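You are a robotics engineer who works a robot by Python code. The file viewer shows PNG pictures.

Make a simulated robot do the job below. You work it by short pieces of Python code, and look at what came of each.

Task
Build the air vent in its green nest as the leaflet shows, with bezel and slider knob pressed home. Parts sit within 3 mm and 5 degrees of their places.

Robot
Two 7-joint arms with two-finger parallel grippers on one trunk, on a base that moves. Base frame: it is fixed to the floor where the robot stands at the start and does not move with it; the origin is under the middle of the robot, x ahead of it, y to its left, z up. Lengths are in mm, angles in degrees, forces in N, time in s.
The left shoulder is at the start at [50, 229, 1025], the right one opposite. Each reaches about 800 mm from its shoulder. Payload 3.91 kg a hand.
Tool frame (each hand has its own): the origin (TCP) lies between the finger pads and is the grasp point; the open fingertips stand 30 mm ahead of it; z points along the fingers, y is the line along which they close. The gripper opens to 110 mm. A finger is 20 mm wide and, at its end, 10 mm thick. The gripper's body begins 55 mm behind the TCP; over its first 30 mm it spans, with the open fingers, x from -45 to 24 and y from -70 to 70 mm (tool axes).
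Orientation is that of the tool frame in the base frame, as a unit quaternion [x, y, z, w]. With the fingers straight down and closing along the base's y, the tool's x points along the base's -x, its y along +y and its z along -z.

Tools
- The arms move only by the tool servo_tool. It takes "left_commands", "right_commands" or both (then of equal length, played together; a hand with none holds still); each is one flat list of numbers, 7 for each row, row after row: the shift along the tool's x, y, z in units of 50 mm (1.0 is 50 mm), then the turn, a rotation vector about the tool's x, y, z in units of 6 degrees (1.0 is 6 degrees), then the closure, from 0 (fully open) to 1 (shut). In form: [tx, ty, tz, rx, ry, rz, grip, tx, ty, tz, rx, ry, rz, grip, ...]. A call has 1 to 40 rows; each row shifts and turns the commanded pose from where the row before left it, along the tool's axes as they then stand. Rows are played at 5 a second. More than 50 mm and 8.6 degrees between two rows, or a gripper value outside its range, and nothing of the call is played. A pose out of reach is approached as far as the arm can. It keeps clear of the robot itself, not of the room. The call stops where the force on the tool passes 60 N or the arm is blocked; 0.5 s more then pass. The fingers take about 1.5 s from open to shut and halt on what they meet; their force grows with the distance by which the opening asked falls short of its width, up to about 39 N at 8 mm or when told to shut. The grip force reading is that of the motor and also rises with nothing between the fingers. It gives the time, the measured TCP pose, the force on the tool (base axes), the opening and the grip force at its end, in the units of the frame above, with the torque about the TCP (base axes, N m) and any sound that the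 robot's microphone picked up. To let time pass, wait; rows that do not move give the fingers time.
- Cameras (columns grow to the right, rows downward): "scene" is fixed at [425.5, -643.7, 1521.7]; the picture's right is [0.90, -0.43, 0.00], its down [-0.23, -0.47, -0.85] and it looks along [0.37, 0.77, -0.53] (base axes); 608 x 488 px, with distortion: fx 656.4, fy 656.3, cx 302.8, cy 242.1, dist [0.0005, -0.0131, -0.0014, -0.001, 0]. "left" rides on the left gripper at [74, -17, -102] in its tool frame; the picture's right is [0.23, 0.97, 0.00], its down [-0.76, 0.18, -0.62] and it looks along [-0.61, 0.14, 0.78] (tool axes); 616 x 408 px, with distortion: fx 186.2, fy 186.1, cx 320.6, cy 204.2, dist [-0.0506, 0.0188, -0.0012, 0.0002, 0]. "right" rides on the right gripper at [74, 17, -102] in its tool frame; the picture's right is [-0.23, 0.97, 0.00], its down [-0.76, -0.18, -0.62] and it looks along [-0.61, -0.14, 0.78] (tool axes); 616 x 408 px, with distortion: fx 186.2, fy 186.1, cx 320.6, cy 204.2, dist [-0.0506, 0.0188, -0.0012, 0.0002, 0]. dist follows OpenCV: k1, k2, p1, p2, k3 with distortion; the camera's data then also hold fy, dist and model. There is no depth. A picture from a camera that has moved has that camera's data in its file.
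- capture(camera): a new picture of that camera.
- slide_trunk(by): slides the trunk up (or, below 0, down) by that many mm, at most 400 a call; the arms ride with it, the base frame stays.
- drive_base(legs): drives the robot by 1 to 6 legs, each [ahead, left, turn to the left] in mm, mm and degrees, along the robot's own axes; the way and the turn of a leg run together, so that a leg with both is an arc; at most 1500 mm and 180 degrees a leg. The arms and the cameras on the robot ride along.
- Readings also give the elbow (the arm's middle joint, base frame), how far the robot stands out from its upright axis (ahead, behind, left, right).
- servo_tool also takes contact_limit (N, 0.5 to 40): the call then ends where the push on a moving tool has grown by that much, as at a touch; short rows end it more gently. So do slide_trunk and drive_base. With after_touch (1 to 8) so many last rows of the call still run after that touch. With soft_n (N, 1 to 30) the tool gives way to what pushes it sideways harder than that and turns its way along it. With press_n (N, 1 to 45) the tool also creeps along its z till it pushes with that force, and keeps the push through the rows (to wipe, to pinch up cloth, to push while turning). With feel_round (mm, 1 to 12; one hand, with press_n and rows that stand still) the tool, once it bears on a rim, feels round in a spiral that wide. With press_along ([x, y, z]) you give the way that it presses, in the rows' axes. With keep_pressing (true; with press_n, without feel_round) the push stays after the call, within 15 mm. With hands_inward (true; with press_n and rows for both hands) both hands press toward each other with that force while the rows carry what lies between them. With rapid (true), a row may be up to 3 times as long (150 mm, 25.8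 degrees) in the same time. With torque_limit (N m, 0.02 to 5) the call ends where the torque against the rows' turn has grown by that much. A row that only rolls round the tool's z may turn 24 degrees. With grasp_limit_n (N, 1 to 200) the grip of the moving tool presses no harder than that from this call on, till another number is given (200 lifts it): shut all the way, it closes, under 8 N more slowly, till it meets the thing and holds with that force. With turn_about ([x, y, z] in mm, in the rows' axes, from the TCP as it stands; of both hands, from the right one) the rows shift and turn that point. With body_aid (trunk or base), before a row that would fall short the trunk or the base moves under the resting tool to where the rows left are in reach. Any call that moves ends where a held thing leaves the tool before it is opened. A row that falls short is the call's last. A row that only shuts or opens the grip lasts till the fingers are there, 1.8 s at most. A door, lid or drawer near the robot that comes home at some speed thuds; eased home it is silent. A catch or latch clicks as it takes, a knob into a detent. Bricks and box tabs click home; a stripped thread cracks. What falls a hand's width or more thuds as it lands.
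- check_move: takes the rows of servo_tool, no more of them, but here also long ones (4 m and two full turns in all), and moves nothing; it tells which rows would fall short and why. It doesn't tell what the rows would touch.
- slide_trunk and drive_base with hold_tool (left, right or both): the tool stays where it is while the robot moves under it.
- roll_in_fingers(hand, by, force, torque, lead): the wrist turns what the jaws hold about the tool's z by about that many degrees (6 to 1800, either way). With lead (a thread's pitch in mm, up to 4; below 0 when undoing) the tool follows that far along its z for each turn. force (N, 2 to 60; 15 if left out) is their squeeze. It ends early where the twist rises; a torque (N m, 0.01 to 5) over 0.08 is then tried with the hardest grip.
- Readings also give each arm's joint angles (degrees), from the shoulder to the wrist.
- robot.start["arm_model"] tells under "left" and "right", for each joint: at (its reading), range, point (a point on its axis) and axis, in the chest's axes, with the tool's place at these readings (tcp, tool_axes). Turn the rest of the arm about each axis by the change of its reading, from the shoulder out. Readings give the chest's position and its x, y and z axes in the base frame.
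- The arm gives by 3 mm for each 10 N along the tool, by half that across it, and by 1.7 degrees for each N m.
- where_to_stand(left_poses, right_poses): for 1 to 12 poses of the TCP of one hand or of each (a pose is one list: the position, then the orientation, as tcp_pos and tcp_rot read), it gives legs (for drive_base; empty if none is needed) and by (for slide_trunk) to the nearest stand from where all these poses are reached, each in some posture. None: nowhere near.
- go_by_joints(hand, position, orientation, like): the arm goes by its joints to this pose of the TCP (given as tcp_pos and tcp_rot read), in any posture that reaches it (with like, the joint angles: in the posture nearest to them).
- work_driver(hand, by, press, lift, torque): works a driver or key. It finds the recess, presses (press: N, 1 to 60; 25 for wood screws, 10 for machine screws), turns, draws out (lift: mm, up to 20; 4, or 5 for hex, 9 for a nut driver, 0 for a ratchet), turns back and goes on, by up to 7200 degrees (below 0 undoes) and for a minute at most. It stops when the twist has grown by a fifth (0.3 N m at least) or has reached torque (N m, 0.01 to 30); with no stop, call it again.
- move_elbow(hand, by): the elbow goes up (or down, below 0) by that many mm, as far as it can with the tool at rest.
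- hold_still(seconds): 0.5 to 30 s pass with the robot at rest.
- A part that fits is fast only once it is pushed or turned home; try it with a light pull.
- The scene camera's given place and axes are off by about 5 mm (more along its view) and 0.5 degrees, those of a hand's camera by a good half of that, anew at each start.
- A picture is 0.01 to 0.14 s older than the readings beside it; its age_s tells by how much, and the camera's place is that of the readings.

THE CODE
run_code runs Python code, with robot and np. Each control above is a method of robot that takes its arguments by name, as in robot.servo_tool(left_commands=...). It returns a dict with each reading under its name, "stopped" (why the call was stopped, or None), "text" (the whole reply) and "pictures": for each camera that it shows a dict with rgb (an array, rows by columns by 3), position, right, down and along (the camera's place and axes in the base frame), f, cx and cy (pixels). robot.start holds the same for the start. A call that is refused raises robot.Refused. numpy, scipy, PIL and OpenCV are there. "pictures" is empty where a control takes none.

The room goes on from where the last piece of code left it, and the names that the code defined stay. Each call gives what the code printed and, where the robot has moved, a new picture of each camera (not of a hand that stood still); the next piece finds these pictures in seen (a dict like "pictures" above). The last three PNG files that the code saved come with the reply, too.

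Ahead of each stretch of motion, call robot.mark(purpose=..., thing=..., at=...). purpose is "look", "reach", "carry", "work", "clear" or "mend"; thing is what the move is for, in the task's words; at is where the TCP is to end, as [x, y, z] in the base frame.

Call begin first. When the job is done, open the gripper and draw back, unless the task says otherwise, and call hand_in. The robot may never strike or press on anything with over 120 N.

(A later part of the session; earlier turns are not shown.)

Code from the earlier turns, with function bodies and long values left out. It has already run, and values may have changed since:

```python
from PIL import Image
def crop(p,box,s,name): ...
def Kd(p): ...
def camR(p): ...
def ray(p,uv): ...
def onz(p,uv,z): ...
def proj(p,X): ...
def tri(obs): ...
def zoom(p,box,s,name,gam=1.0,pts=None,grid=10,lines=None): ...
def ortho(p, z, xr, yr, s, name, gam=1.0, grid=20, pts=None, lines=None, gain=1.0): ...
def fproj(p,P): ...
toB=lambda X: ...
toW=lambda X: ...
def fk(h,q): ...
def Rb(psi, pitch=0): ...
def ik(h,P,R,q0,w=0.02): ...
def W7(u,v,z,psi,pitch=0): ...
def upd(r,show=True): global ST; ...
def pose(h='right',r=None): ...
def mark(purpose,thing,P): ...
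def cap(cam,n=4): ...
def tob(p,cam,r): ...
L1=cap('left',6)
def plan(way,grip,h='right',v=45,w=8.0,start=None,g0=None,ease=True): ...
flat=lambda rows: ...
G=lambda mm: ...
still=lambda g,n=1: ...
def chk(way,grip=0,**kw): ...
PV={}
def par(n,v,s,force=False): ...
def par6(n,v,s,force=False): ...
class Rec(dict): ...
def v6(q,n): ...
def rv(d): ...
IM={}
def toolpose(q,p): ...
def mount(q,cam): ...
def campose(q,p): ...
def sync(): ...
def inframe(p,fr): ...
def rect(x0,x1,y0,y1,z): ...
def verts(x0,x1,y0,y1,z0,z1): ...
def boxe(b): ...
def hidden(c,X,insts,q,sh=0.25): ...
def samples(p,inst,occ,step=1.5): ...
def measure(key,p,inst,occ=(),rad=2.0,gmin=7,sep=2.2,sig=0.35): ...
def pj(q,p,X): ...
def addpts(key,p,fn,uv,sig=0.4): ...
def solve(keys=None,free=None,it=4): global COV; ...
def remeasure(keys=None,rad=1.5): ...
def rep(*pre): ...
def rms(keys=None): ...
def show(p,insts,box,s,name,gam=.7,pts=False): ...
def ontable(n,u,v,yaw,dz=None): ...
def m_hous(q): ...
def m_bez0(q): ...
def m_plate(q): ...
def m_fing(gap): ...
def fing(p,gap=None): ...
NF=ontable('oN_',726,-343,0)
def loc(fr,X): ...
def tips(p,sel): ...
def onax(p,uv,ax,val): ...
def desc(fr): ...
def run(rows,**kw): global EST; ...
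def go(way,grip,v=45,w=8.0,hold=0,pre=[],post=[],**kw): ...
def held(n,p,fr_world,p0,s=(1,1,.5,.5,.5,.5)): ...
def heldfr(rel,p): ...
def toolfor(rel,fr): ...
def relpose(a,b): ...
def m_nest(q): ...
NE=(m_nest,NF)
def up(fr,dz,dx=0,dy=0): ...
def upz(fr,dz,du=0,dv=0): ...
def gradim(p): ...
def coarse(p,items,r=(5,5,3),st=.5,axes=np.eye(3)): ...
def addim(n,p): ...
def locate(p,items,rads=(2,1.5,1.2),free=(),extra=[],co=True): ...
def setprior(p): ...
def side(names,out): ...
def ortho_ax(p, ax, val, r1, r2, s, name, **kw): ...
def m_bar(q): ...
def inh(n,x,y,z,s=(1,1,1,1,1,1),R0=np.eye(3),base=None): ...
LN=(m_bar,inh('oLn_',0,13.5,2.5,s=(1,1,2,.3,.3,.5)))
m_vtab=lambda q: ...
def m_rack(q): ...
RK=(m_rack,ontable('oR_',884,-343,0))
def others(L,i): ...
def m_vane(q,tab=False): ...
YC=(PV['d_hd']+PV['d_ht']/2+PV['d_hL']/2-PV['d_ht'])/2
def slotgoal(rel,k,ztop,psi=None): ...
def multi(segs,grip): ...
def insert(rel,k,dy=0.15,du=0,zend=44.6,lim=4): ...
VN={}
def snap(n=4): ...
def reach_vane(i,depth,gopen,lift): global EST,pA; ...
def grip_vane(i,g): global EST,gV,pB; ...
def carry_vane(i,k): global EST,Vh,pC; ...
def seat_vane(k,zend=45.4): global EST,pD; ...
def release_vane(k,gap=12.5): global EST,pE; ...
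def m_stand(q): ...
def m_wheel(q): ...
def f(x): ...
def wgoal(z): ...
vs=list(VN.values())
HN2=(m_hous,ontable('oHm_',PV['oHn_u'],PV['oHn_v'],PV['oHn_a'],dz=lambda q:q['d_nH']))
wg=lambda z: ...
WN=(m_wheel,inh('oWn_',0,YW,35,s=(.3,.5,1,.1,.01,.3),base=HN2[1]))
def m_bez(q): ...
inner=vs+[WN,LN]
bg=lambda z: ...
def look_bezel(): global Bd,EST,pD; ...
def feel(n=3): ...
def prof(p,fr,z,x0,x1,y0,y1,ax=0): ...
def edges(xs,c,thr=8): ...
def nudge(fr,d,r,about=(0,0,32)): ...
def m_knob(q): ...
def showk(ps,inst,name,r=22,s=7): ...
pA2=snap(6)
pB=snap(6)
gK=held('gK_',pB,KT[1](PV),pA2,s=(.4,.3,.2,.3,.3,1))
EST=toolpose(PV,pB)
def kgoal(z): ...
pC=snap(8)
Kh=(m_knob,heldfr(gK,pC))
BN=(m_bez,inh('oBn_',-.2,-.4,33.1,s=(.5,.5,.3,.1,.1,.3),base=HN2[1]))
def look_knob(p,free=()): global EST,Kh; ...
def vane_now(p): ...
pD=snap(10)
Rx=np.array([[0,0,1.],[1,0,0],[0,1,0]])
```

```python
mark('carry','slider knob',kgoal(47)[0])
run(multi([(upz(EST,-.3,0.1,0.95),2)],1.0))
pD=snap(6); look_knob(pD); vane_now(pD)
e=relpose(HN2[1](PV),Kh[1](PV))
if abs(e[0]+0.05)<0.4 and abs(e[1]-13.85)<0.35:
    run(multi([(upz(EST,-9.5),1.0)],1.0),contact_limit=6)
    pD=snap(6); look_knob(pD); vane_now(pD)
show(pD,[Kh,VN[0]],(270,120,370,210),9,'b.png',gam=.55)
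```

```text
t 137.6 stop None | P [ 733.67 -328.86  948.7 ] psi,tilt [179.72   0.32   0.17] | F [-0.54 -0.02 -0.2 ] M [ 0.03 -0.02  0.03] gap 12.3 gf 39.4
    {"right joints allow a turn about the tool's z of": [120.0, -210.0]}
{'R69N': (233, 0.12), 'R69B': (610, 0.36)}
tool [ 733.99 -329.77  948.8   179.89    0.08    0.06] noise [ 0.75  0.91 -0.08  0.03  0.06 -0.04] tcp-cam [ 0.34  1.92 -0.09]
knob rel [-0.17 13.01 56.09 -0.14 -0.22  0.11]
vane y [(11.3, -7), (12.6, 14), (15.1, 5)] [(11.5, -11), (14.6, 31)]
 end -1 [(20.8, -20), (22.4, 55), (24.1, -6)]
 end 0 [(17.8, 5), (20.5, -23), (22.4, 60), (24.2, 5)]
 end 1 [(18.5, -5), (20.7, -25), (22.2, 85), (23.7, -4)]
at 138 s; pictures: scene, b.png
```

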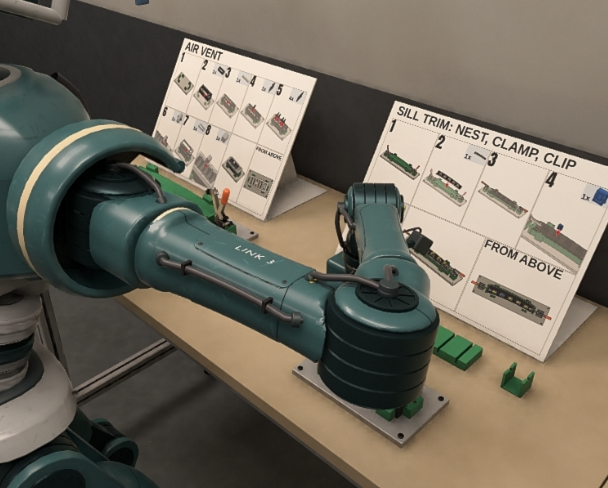

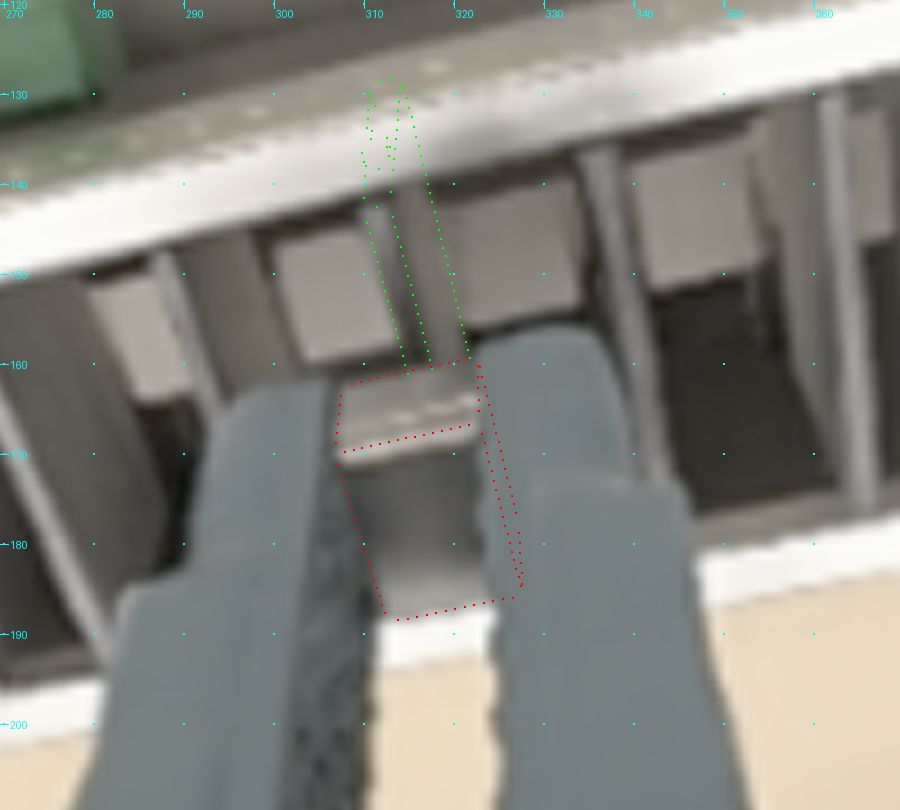

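```python
r=run(multi([(upz(EST,-.5,-0.1,0.2),2)],1.0)+still(1.0,7),press_n=7)
pD=snap(6); look_knob(pD); vane_now(pD)
show(pD,[Kh,VN[0]],(270,120,370,210),9,'b.png',gam=.55)
```

```text
t 139.4 stop None | P [ 735.42 -327.59  940.4 ] psi,tilt [179.72   0.3    0.29] | F [-0.31 -0.84  6.3 ] M [-0.06  0.04 -0.02] gap 12.3 gf 38.7
    {'left_mean force': [-0.15, 0.03, -0.18], 'right_mean force': [0.18, -0.3, 4.15], "right joints allow a turn about the tool's z of": [120.0, -210.0], 'heard': 'snap'}
{'R70N': (201, 0.14), 'R70B': (696, 0.33)}
tool [ 733.84 -328.99  939.95  179.88    0.04    0.15] noise [ 1.36  1.06  0.34  0.05  0.12 -0.  ] tcp-cam [2.72 2.55 0.96]
knob rel [-0.34 13.75 47.24 -0.23 -0.17  0.1 ]
vane y [(8.6, 15), (10.3, -3), (11.8, -10), (13.1, 24), (14.5, -9), (16.6, 3)] [(8.8, 4), (12.0, -12), (13.3, 4), (15.2, 32)]
 end -1 [(19.3, 3), (20.9, -24), (22.3, 47), (23.8, 5)]
 end 0 [(20.2, -20), (21.8, 58)]
 end 1 [(20.7, -22), (22.1, 93), (23.6, -5)]
at 139 s; pictures: scene, right, b.png
```

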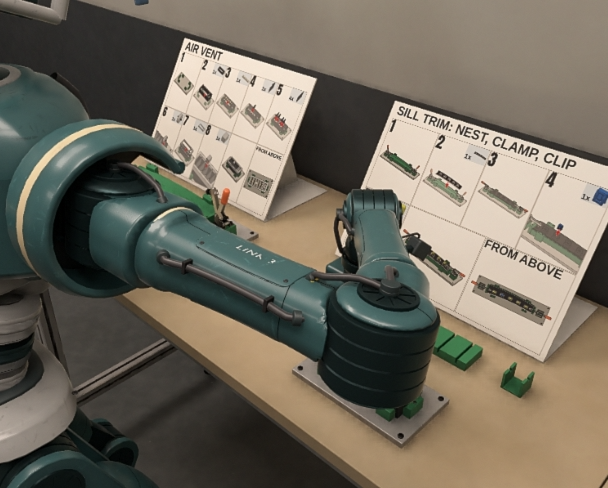

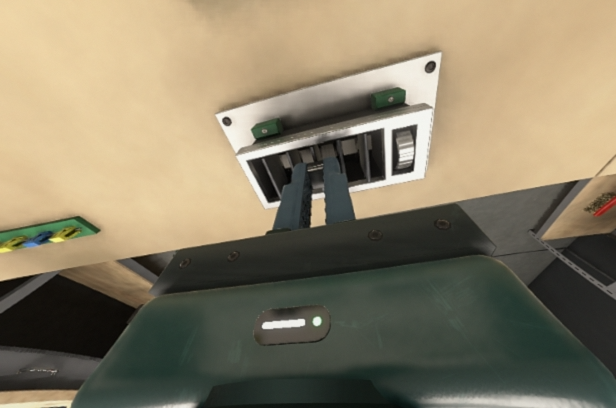

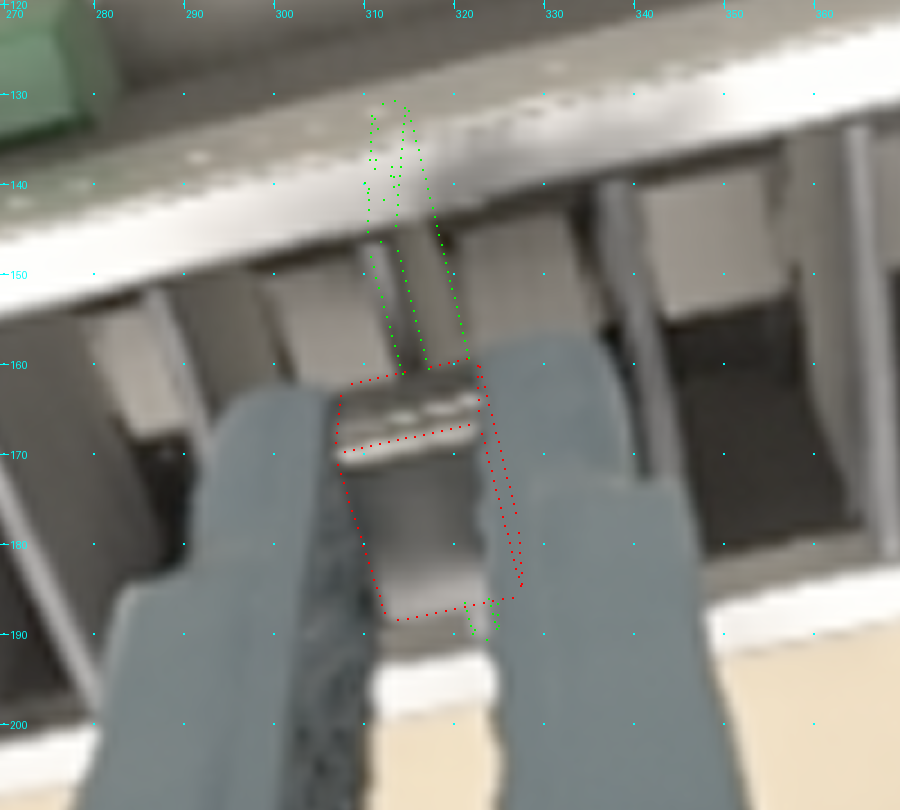

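```python
mark('work','slider knob',EST[0])
r=run(still(1.0,5),press_n=15); Fz=toB(r['right_wrist_force'])[2]
pP=snap(8); look_knob(pP)
mark('work','slider knob',upz(EST,2)[0])
r=run(multi([(upz(EST,Fz*0.36+2.6),2.7)],1.0)+still(1.0,2))
pD=snap(8); look_knob(pD)
zoom(pP,(280,132,355,205),9,'a.png',gam=.55,grid=5);zoom(pD,(280,132,355,205),9,'b.png',gam=.55,grid=5);side(['a.png','b.png'],'c.png')
for p in (pP,pD):
    kf=heldfr(gK,p)(PV); print([edges(*prof(p,kf,0,17,26,y-.6,y+.6),thr=8) for y in (-20.4,0.2,19.8)])
```

```text
t 140.6 stop None | P [ 735.71 -327.37  940.2 ] psi,tilt [179.84   0.3    0.29] | F [-1.31 -1.54 14.8 ] M [-0.06  0.13 -0.04] gap 12.3 gf 38.9
    {'left_mean force': [-0.04, 0.04, -0.1], 'right_mean force': [-1.0, -1.56, 13.28], "right joints allow a turn about the tool's z of": [120.0, -210.0]}
{'R71N': (202, 0.12), 'R71B': (683, 0.34)}
tool [ 734.06 -328.79  939.75  179.88    0.18    0.23] noise [ 2.68  0.48  0.05  0.06  0.11 -0.08] tcp-cam [4.15 2.09 0.66]
knob rel [-0.04 13.9  47.03 -0.31 -0.32  0.1 ]
t 141.7 stop None | P [ 734.37 -327.84  941.  ] psi,tilt [179.72   0.07   0.25] | F [-0.54 -0.02  0.  ] M [-0.03  0.   -0.01] gap 12.3 gf 39.3
    {'left_mean force': [-0.14, -0.27, -0.18], 'right_mean force': [-0.02, 0.08, -0.1], "right joints allow a turn about the tool's z of": [120.0, -210.0]}
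{'R72N': (197, 0.14), 'R72B': (698, 0.36)}
tool [ 734.13 -329.09  941.44  179.88    0.01    0.02] noise [ 0.89  1.14  0.46  0.1   0.07 -0.04] tcp-cam [1.01 2.62 0.14]
knob rel [-0.07 13.72 48.73 -0.1  -0.15  0.1 ]
[[(20.7, -16), (22.4, 49), (25.0, 9)], [(20.7, -23), (22.0, 57)], [(20.6, -38), (22.2, 96)]]
[[(21.4, -24), (22.9, 50)], [(20.9, -35), (22.7, 55)], [(21.4, -33), (22.8, 89)]]
at 142 s; pictures: scene, c.png
```

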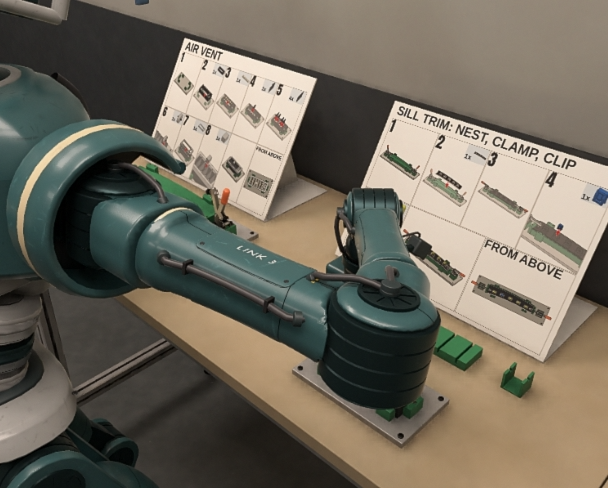

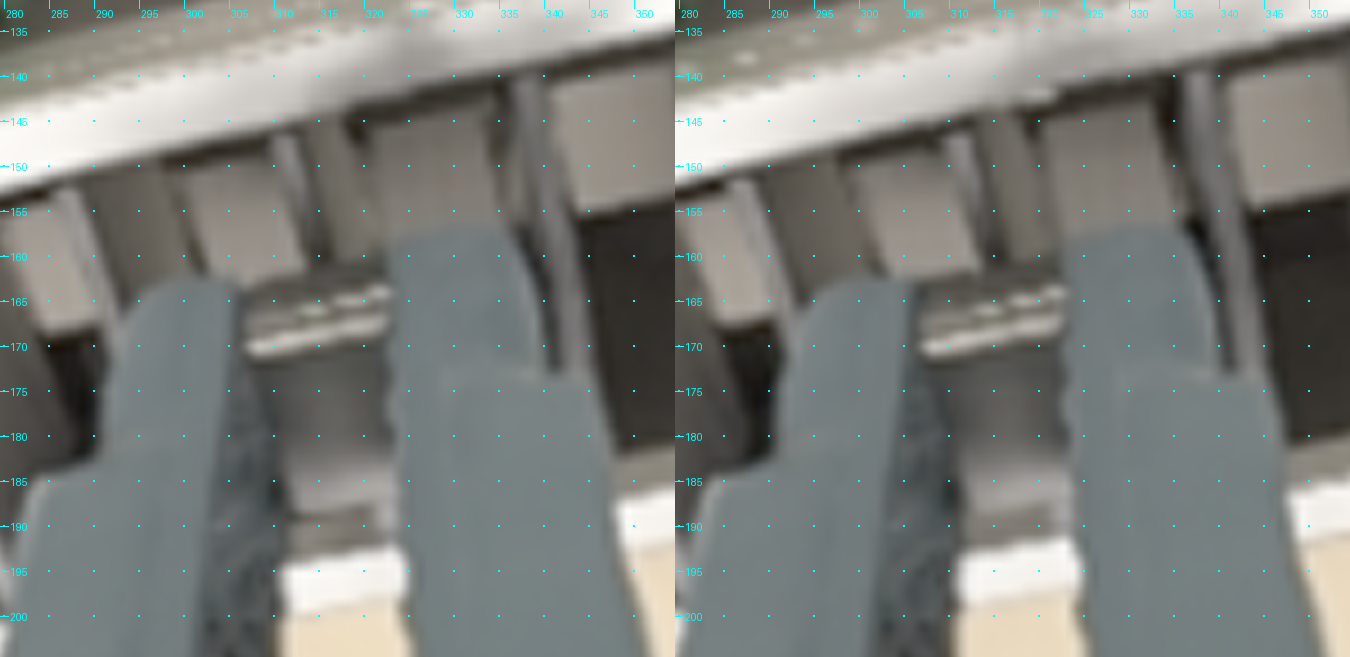

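```python
mark('work','slider knob',upz(EST,-1.7)[0])
run(multi([(upz(EST,-2.4,0,-.1),1.2)],1.0))
pD=snap(4); look_knob(pD)
assert relpose(HN2[1](PV),Kh[1](PV))[2]<48
a=upz(EST,24); end=(np.array([775,-205,1040.]),Rb(180))
mark('clear','slider knob',end[0])
run(still(G(24))); pE=snap(6); look_knob(pE)
run(plan([a],G(24),start=EST,v=13)+plan([upz(a,35,8,22),end],G(70),start=a,v=35,g0=G(24)))
pF=snap(10); SF=addim('SF',cap('scene',10))
KN=(m_knob,inh('oKn_',-.2,13.5,47,s=(1,1,1,3,1,2),base=HN2[1]))
locate(pF,[('N',NE,[fing(pF),HN2,BN,KN]+inner),('B',BN,[fing(pF),KN]+inner),('RK',RK,[fing(pF)])])
zoom(SF,(285,315,460,455),8,'a.png',gam=.7,grid=0)
show(pE,[BN,KN,WN]+vs+[fing(pE)],(220,90,460,220),6,'b.png',gam=.6)
u,v=fproj(pF,up(HN2[1](PV),40)[0])[0].astype(int); show(pF,[BN,KN,WN]+vs+[fing(pF)],(u-90,v-65,u+100,v+60),7,'c.png',gam=.6)
```

```text
t 142.6 stop None | P [ 733.95 -328.97  939.8 ] psi,tilt [179.72   0.07   0.25] | F [-0.13 -0.06  3.4 ] M [-0.02  0.05  0.04] gap 12.3 gf 39.0
    {"right joints allow a turn about the tool's z of": [120.0, -210.0]}
{'R73N': (199, 0.13), 'R73B': (676, 0.39)}
tool [ 734.22 -329.17  940.23  179.87    0.03   -0.02] noise [-0.61  0.26 -1.03  0.08  0.09 -0.12] tcp-cam [-1.    0.76 -1.33]
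knob rel [ 0.04 13.67 47.52 -0.06 -0.17  0.09]
t 143.2 stop None | P [ 735.46 -328.35  939.1 ] psi,tilt [179.72   0.07   0.25] | F [ 0.49 -0.39 -0.6 ] M [ 0.03 -0.03  0.04] gap 24.2 gf 0.1
    {'left_mean force': [-0.23, 0.15, 0.58], 'right_mean force': [0.05, -0.01, 1.22], "right joints allow a turn about the tool's z of": [120.0, -210.0]}
{'R74N': (199, 0.13), 'R74B': (695, 0.34)}
tool [ 734.23 -329.2   939.07  179.86    0.03    0.02] noise [ 1.26 -0.18  0.11  0.07  0.13 -0.11] tcp-cam [2.29 0.93 0.33]
knob rel [ 0.04 13.6  46.36 -0.1  -0.16  0.08]
t 145.5 stop None | P [ 775.   -205.23 1039.  ] psi,tilt [179.72   0.09   0.13] | F [-1.78  0.66 -0.1 ] M [-0.   -0.03 -0.04] gap 70.3 gf 0.0
    {"right joints allow a turn about the tool's z of": [100.0, -230.0]}
{'R75N': (81, 0.14), 'R75B': (452, 0.17), 'R75RK': (4, 0.13)}
tool [ 774.53 -205.24 1040.61  179.86    0.08    0.01] noise [ 1.62 -0.2   1.02  0.    0.09  0.03] tcp-cam [ 1.92 -0.23 -0.48]
at 145 s; pictures: scene, right, a.png, b.png, c.png
```

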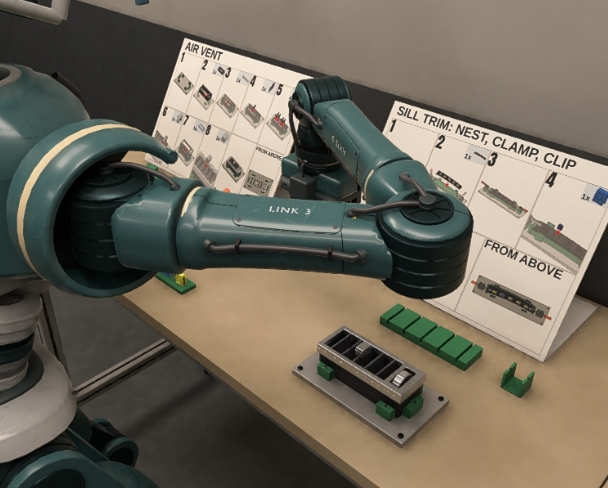

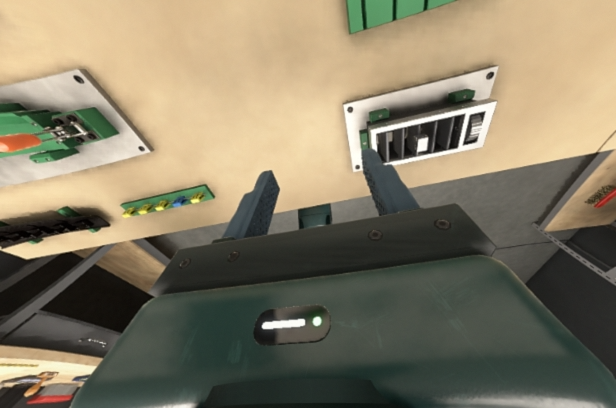

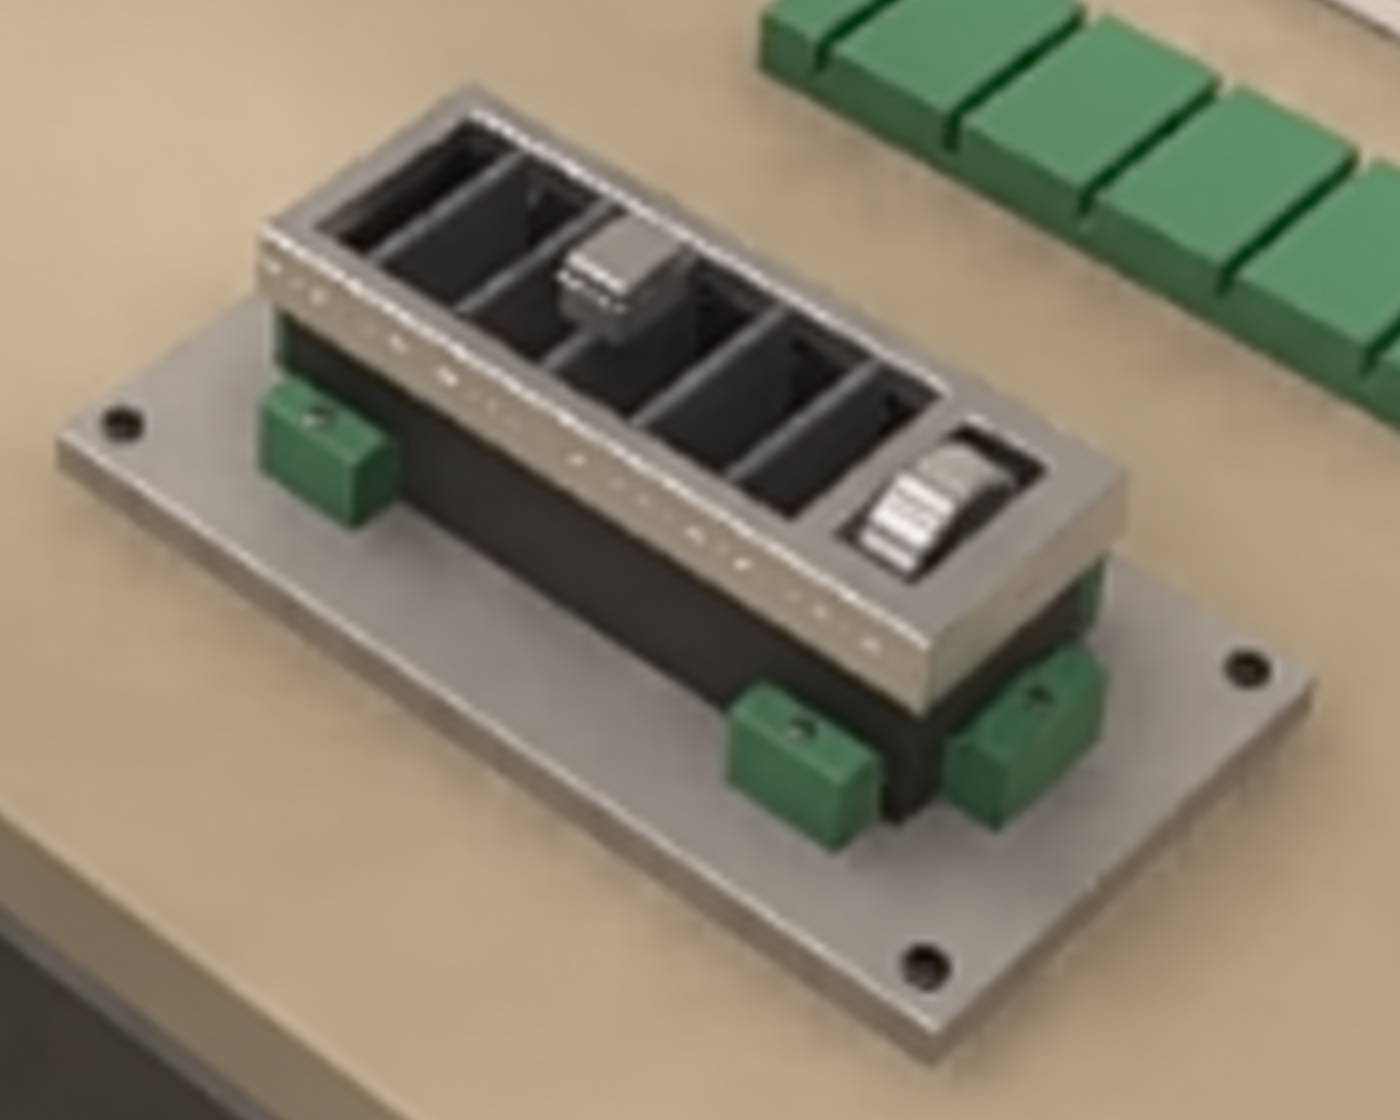

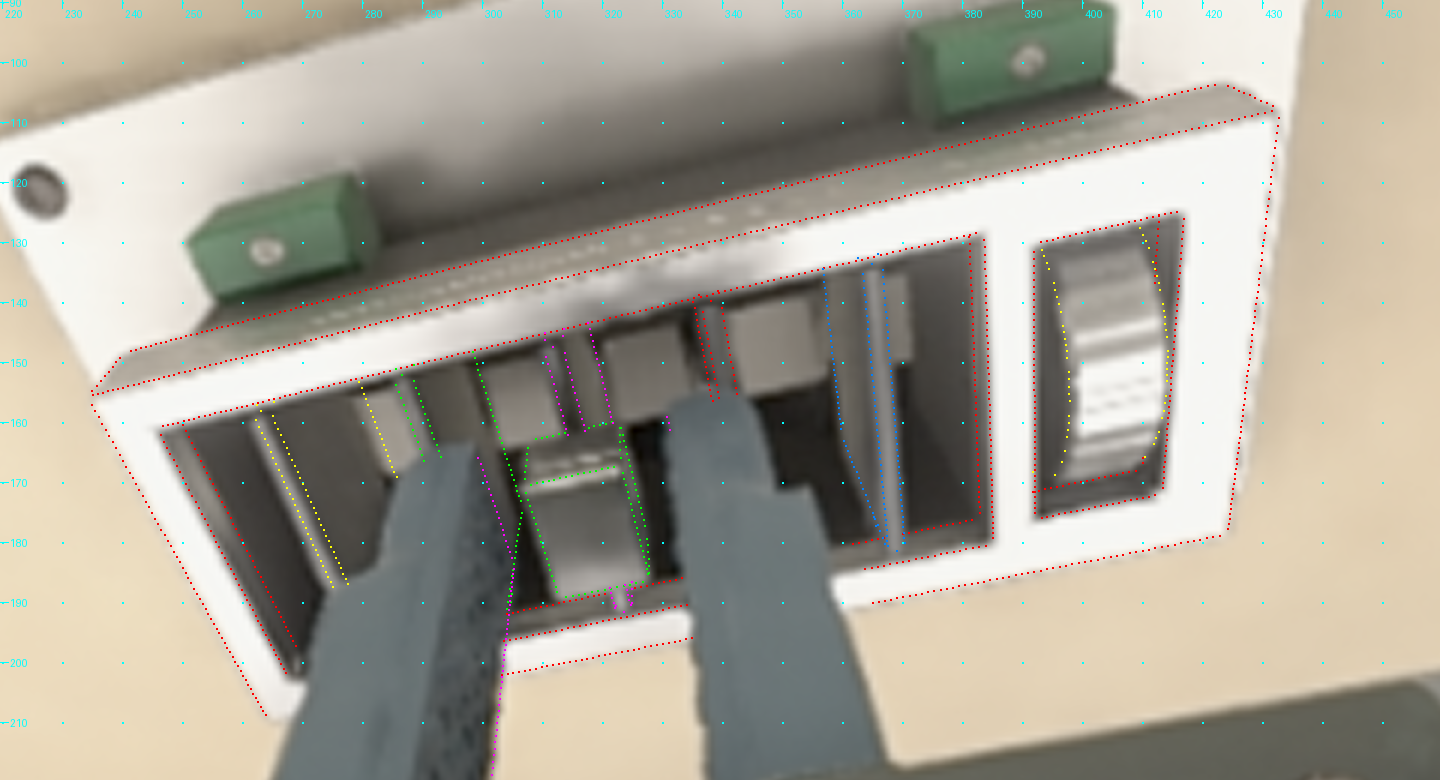

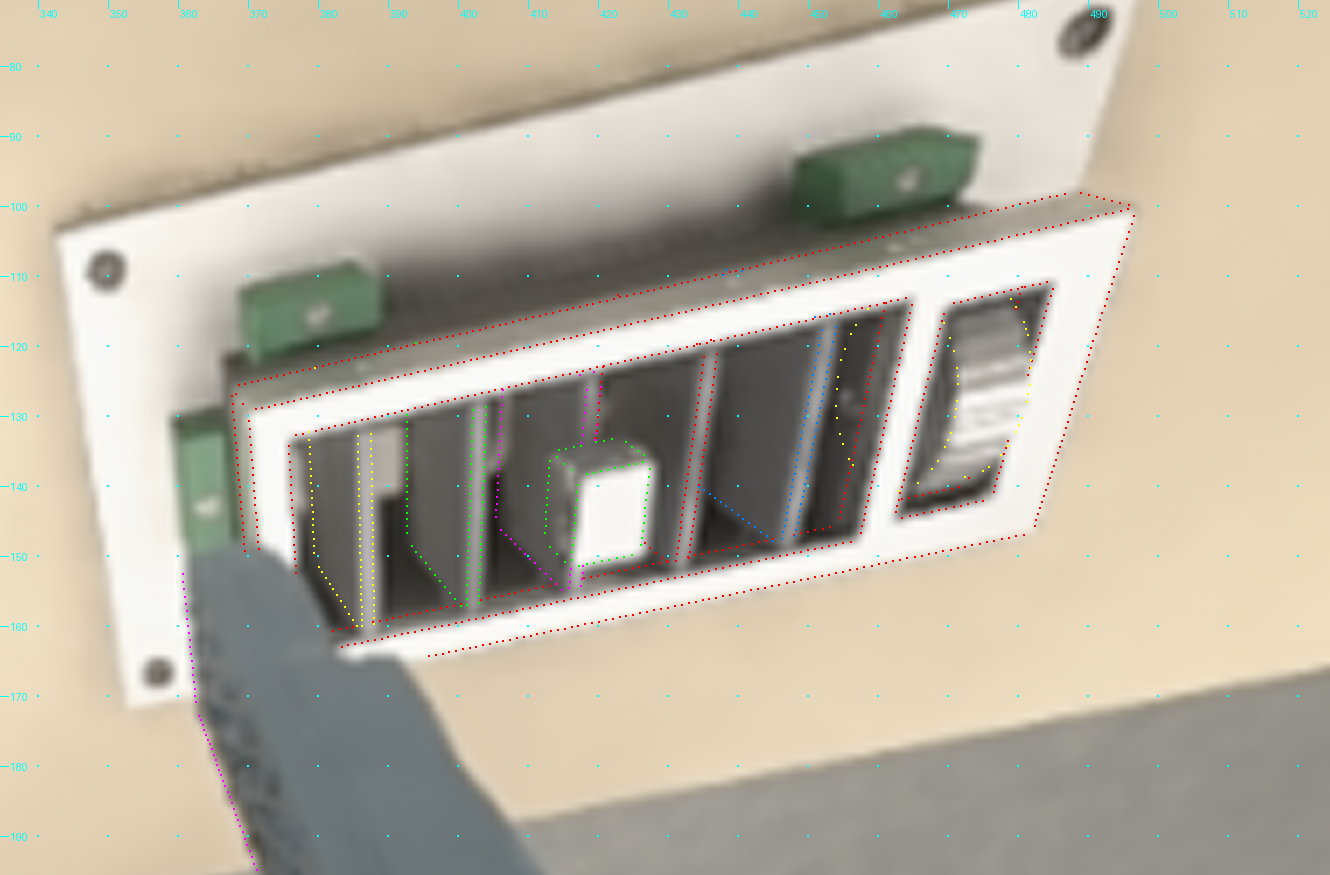

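```python
HF=(m_hous,ontable('oHf_',PV['oHm_u'],PV['oHm_v'],PV['oHm_a'],dz=lambda q:q['d_nH']))
BF=(m_bez,inh('oBf_',0,0,33,s=(1,1,1,1,1,1),base=HF[1])); KF=(m_knob,inh('oKf_',0,YC,47,s=(1,1,1,3,2,3),base=HF[1]))
VF={k:(m_vane,inh(f'oVf{k}_',0,YC+20*k,46.8,s=(.7,1,1,3,.5,1),base=HF[1])) for k in range(-2,3)}
allp=[HF,BF,KF]+list(VF.values()); keys=[]
for rad in (1.5,1.2):
    keys=[]
    for p in (pF,SF,pE):
        for j,i in enumerate(allp):
            k=f"{p['name']}fin{j}"; measure(k,p,i,others(allp,i)+[NE,WN,LN]+([fing(p)] if p is not SF else []),rad=rad); keys.append(k)
    solve(keys,free=['oHf_','oBf_','oKf_','oVf'],it=2)
print('housing in nest',relpose(up(NF(PV),PV['d_nH']),HF[1](PV)));print('bezel',v6(PV,'oBf_'));print('knob',v6(PV,'oKf_')-[0,YC,0,0,0,0])
for k in VF: print('vane',k,v6(PV,f'oVf{k}_')-[0,YC+20*k,0,0,0,0])
LF=cap('left',3); Image.fromarray(np.vstack([L1['rgb'][:260],LF['rgb'][:260]])).resize((1232,1040)).save('a.png')
```

```text
housing in nest [-0.1   0.56  0.    0.    0.    0.28]
bezel [ 0.07 -0.29 32.71 -0.06 -0.68 -0.05]
knob [ 0.14 -0.12 48.04 -0.6   0.03 -0.49]
vane -2 [-0.75 -0.26 48.15 -0.34  0.26 -0.46]
vane -1 [-0.09 -0.62 46.74 -0.49 -0.06  0.99]
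vane 0 [-0.27  0.07 46.83 -1.17  0.17  0.62]
vane 1 [ 0.28 -0.6  48.02  1.6   0.16  1.38]
vane 2 [ 0.45  0.36 47.02 -1.85 -0.23 -1.21]
at 145 s; pictures: a.png
```

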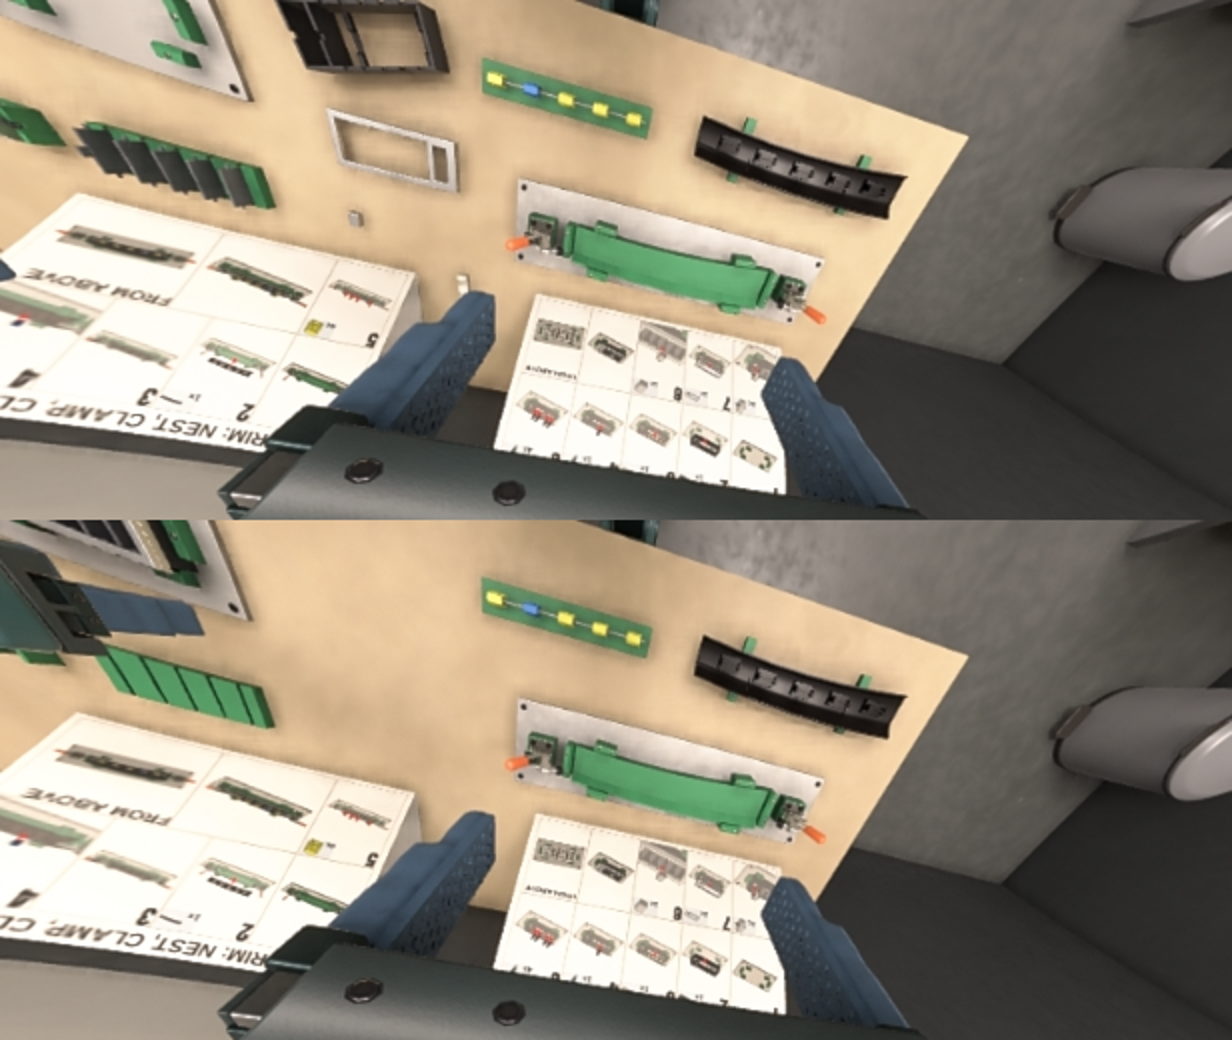

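Request:
hand_in()

```text
Handed in.
```

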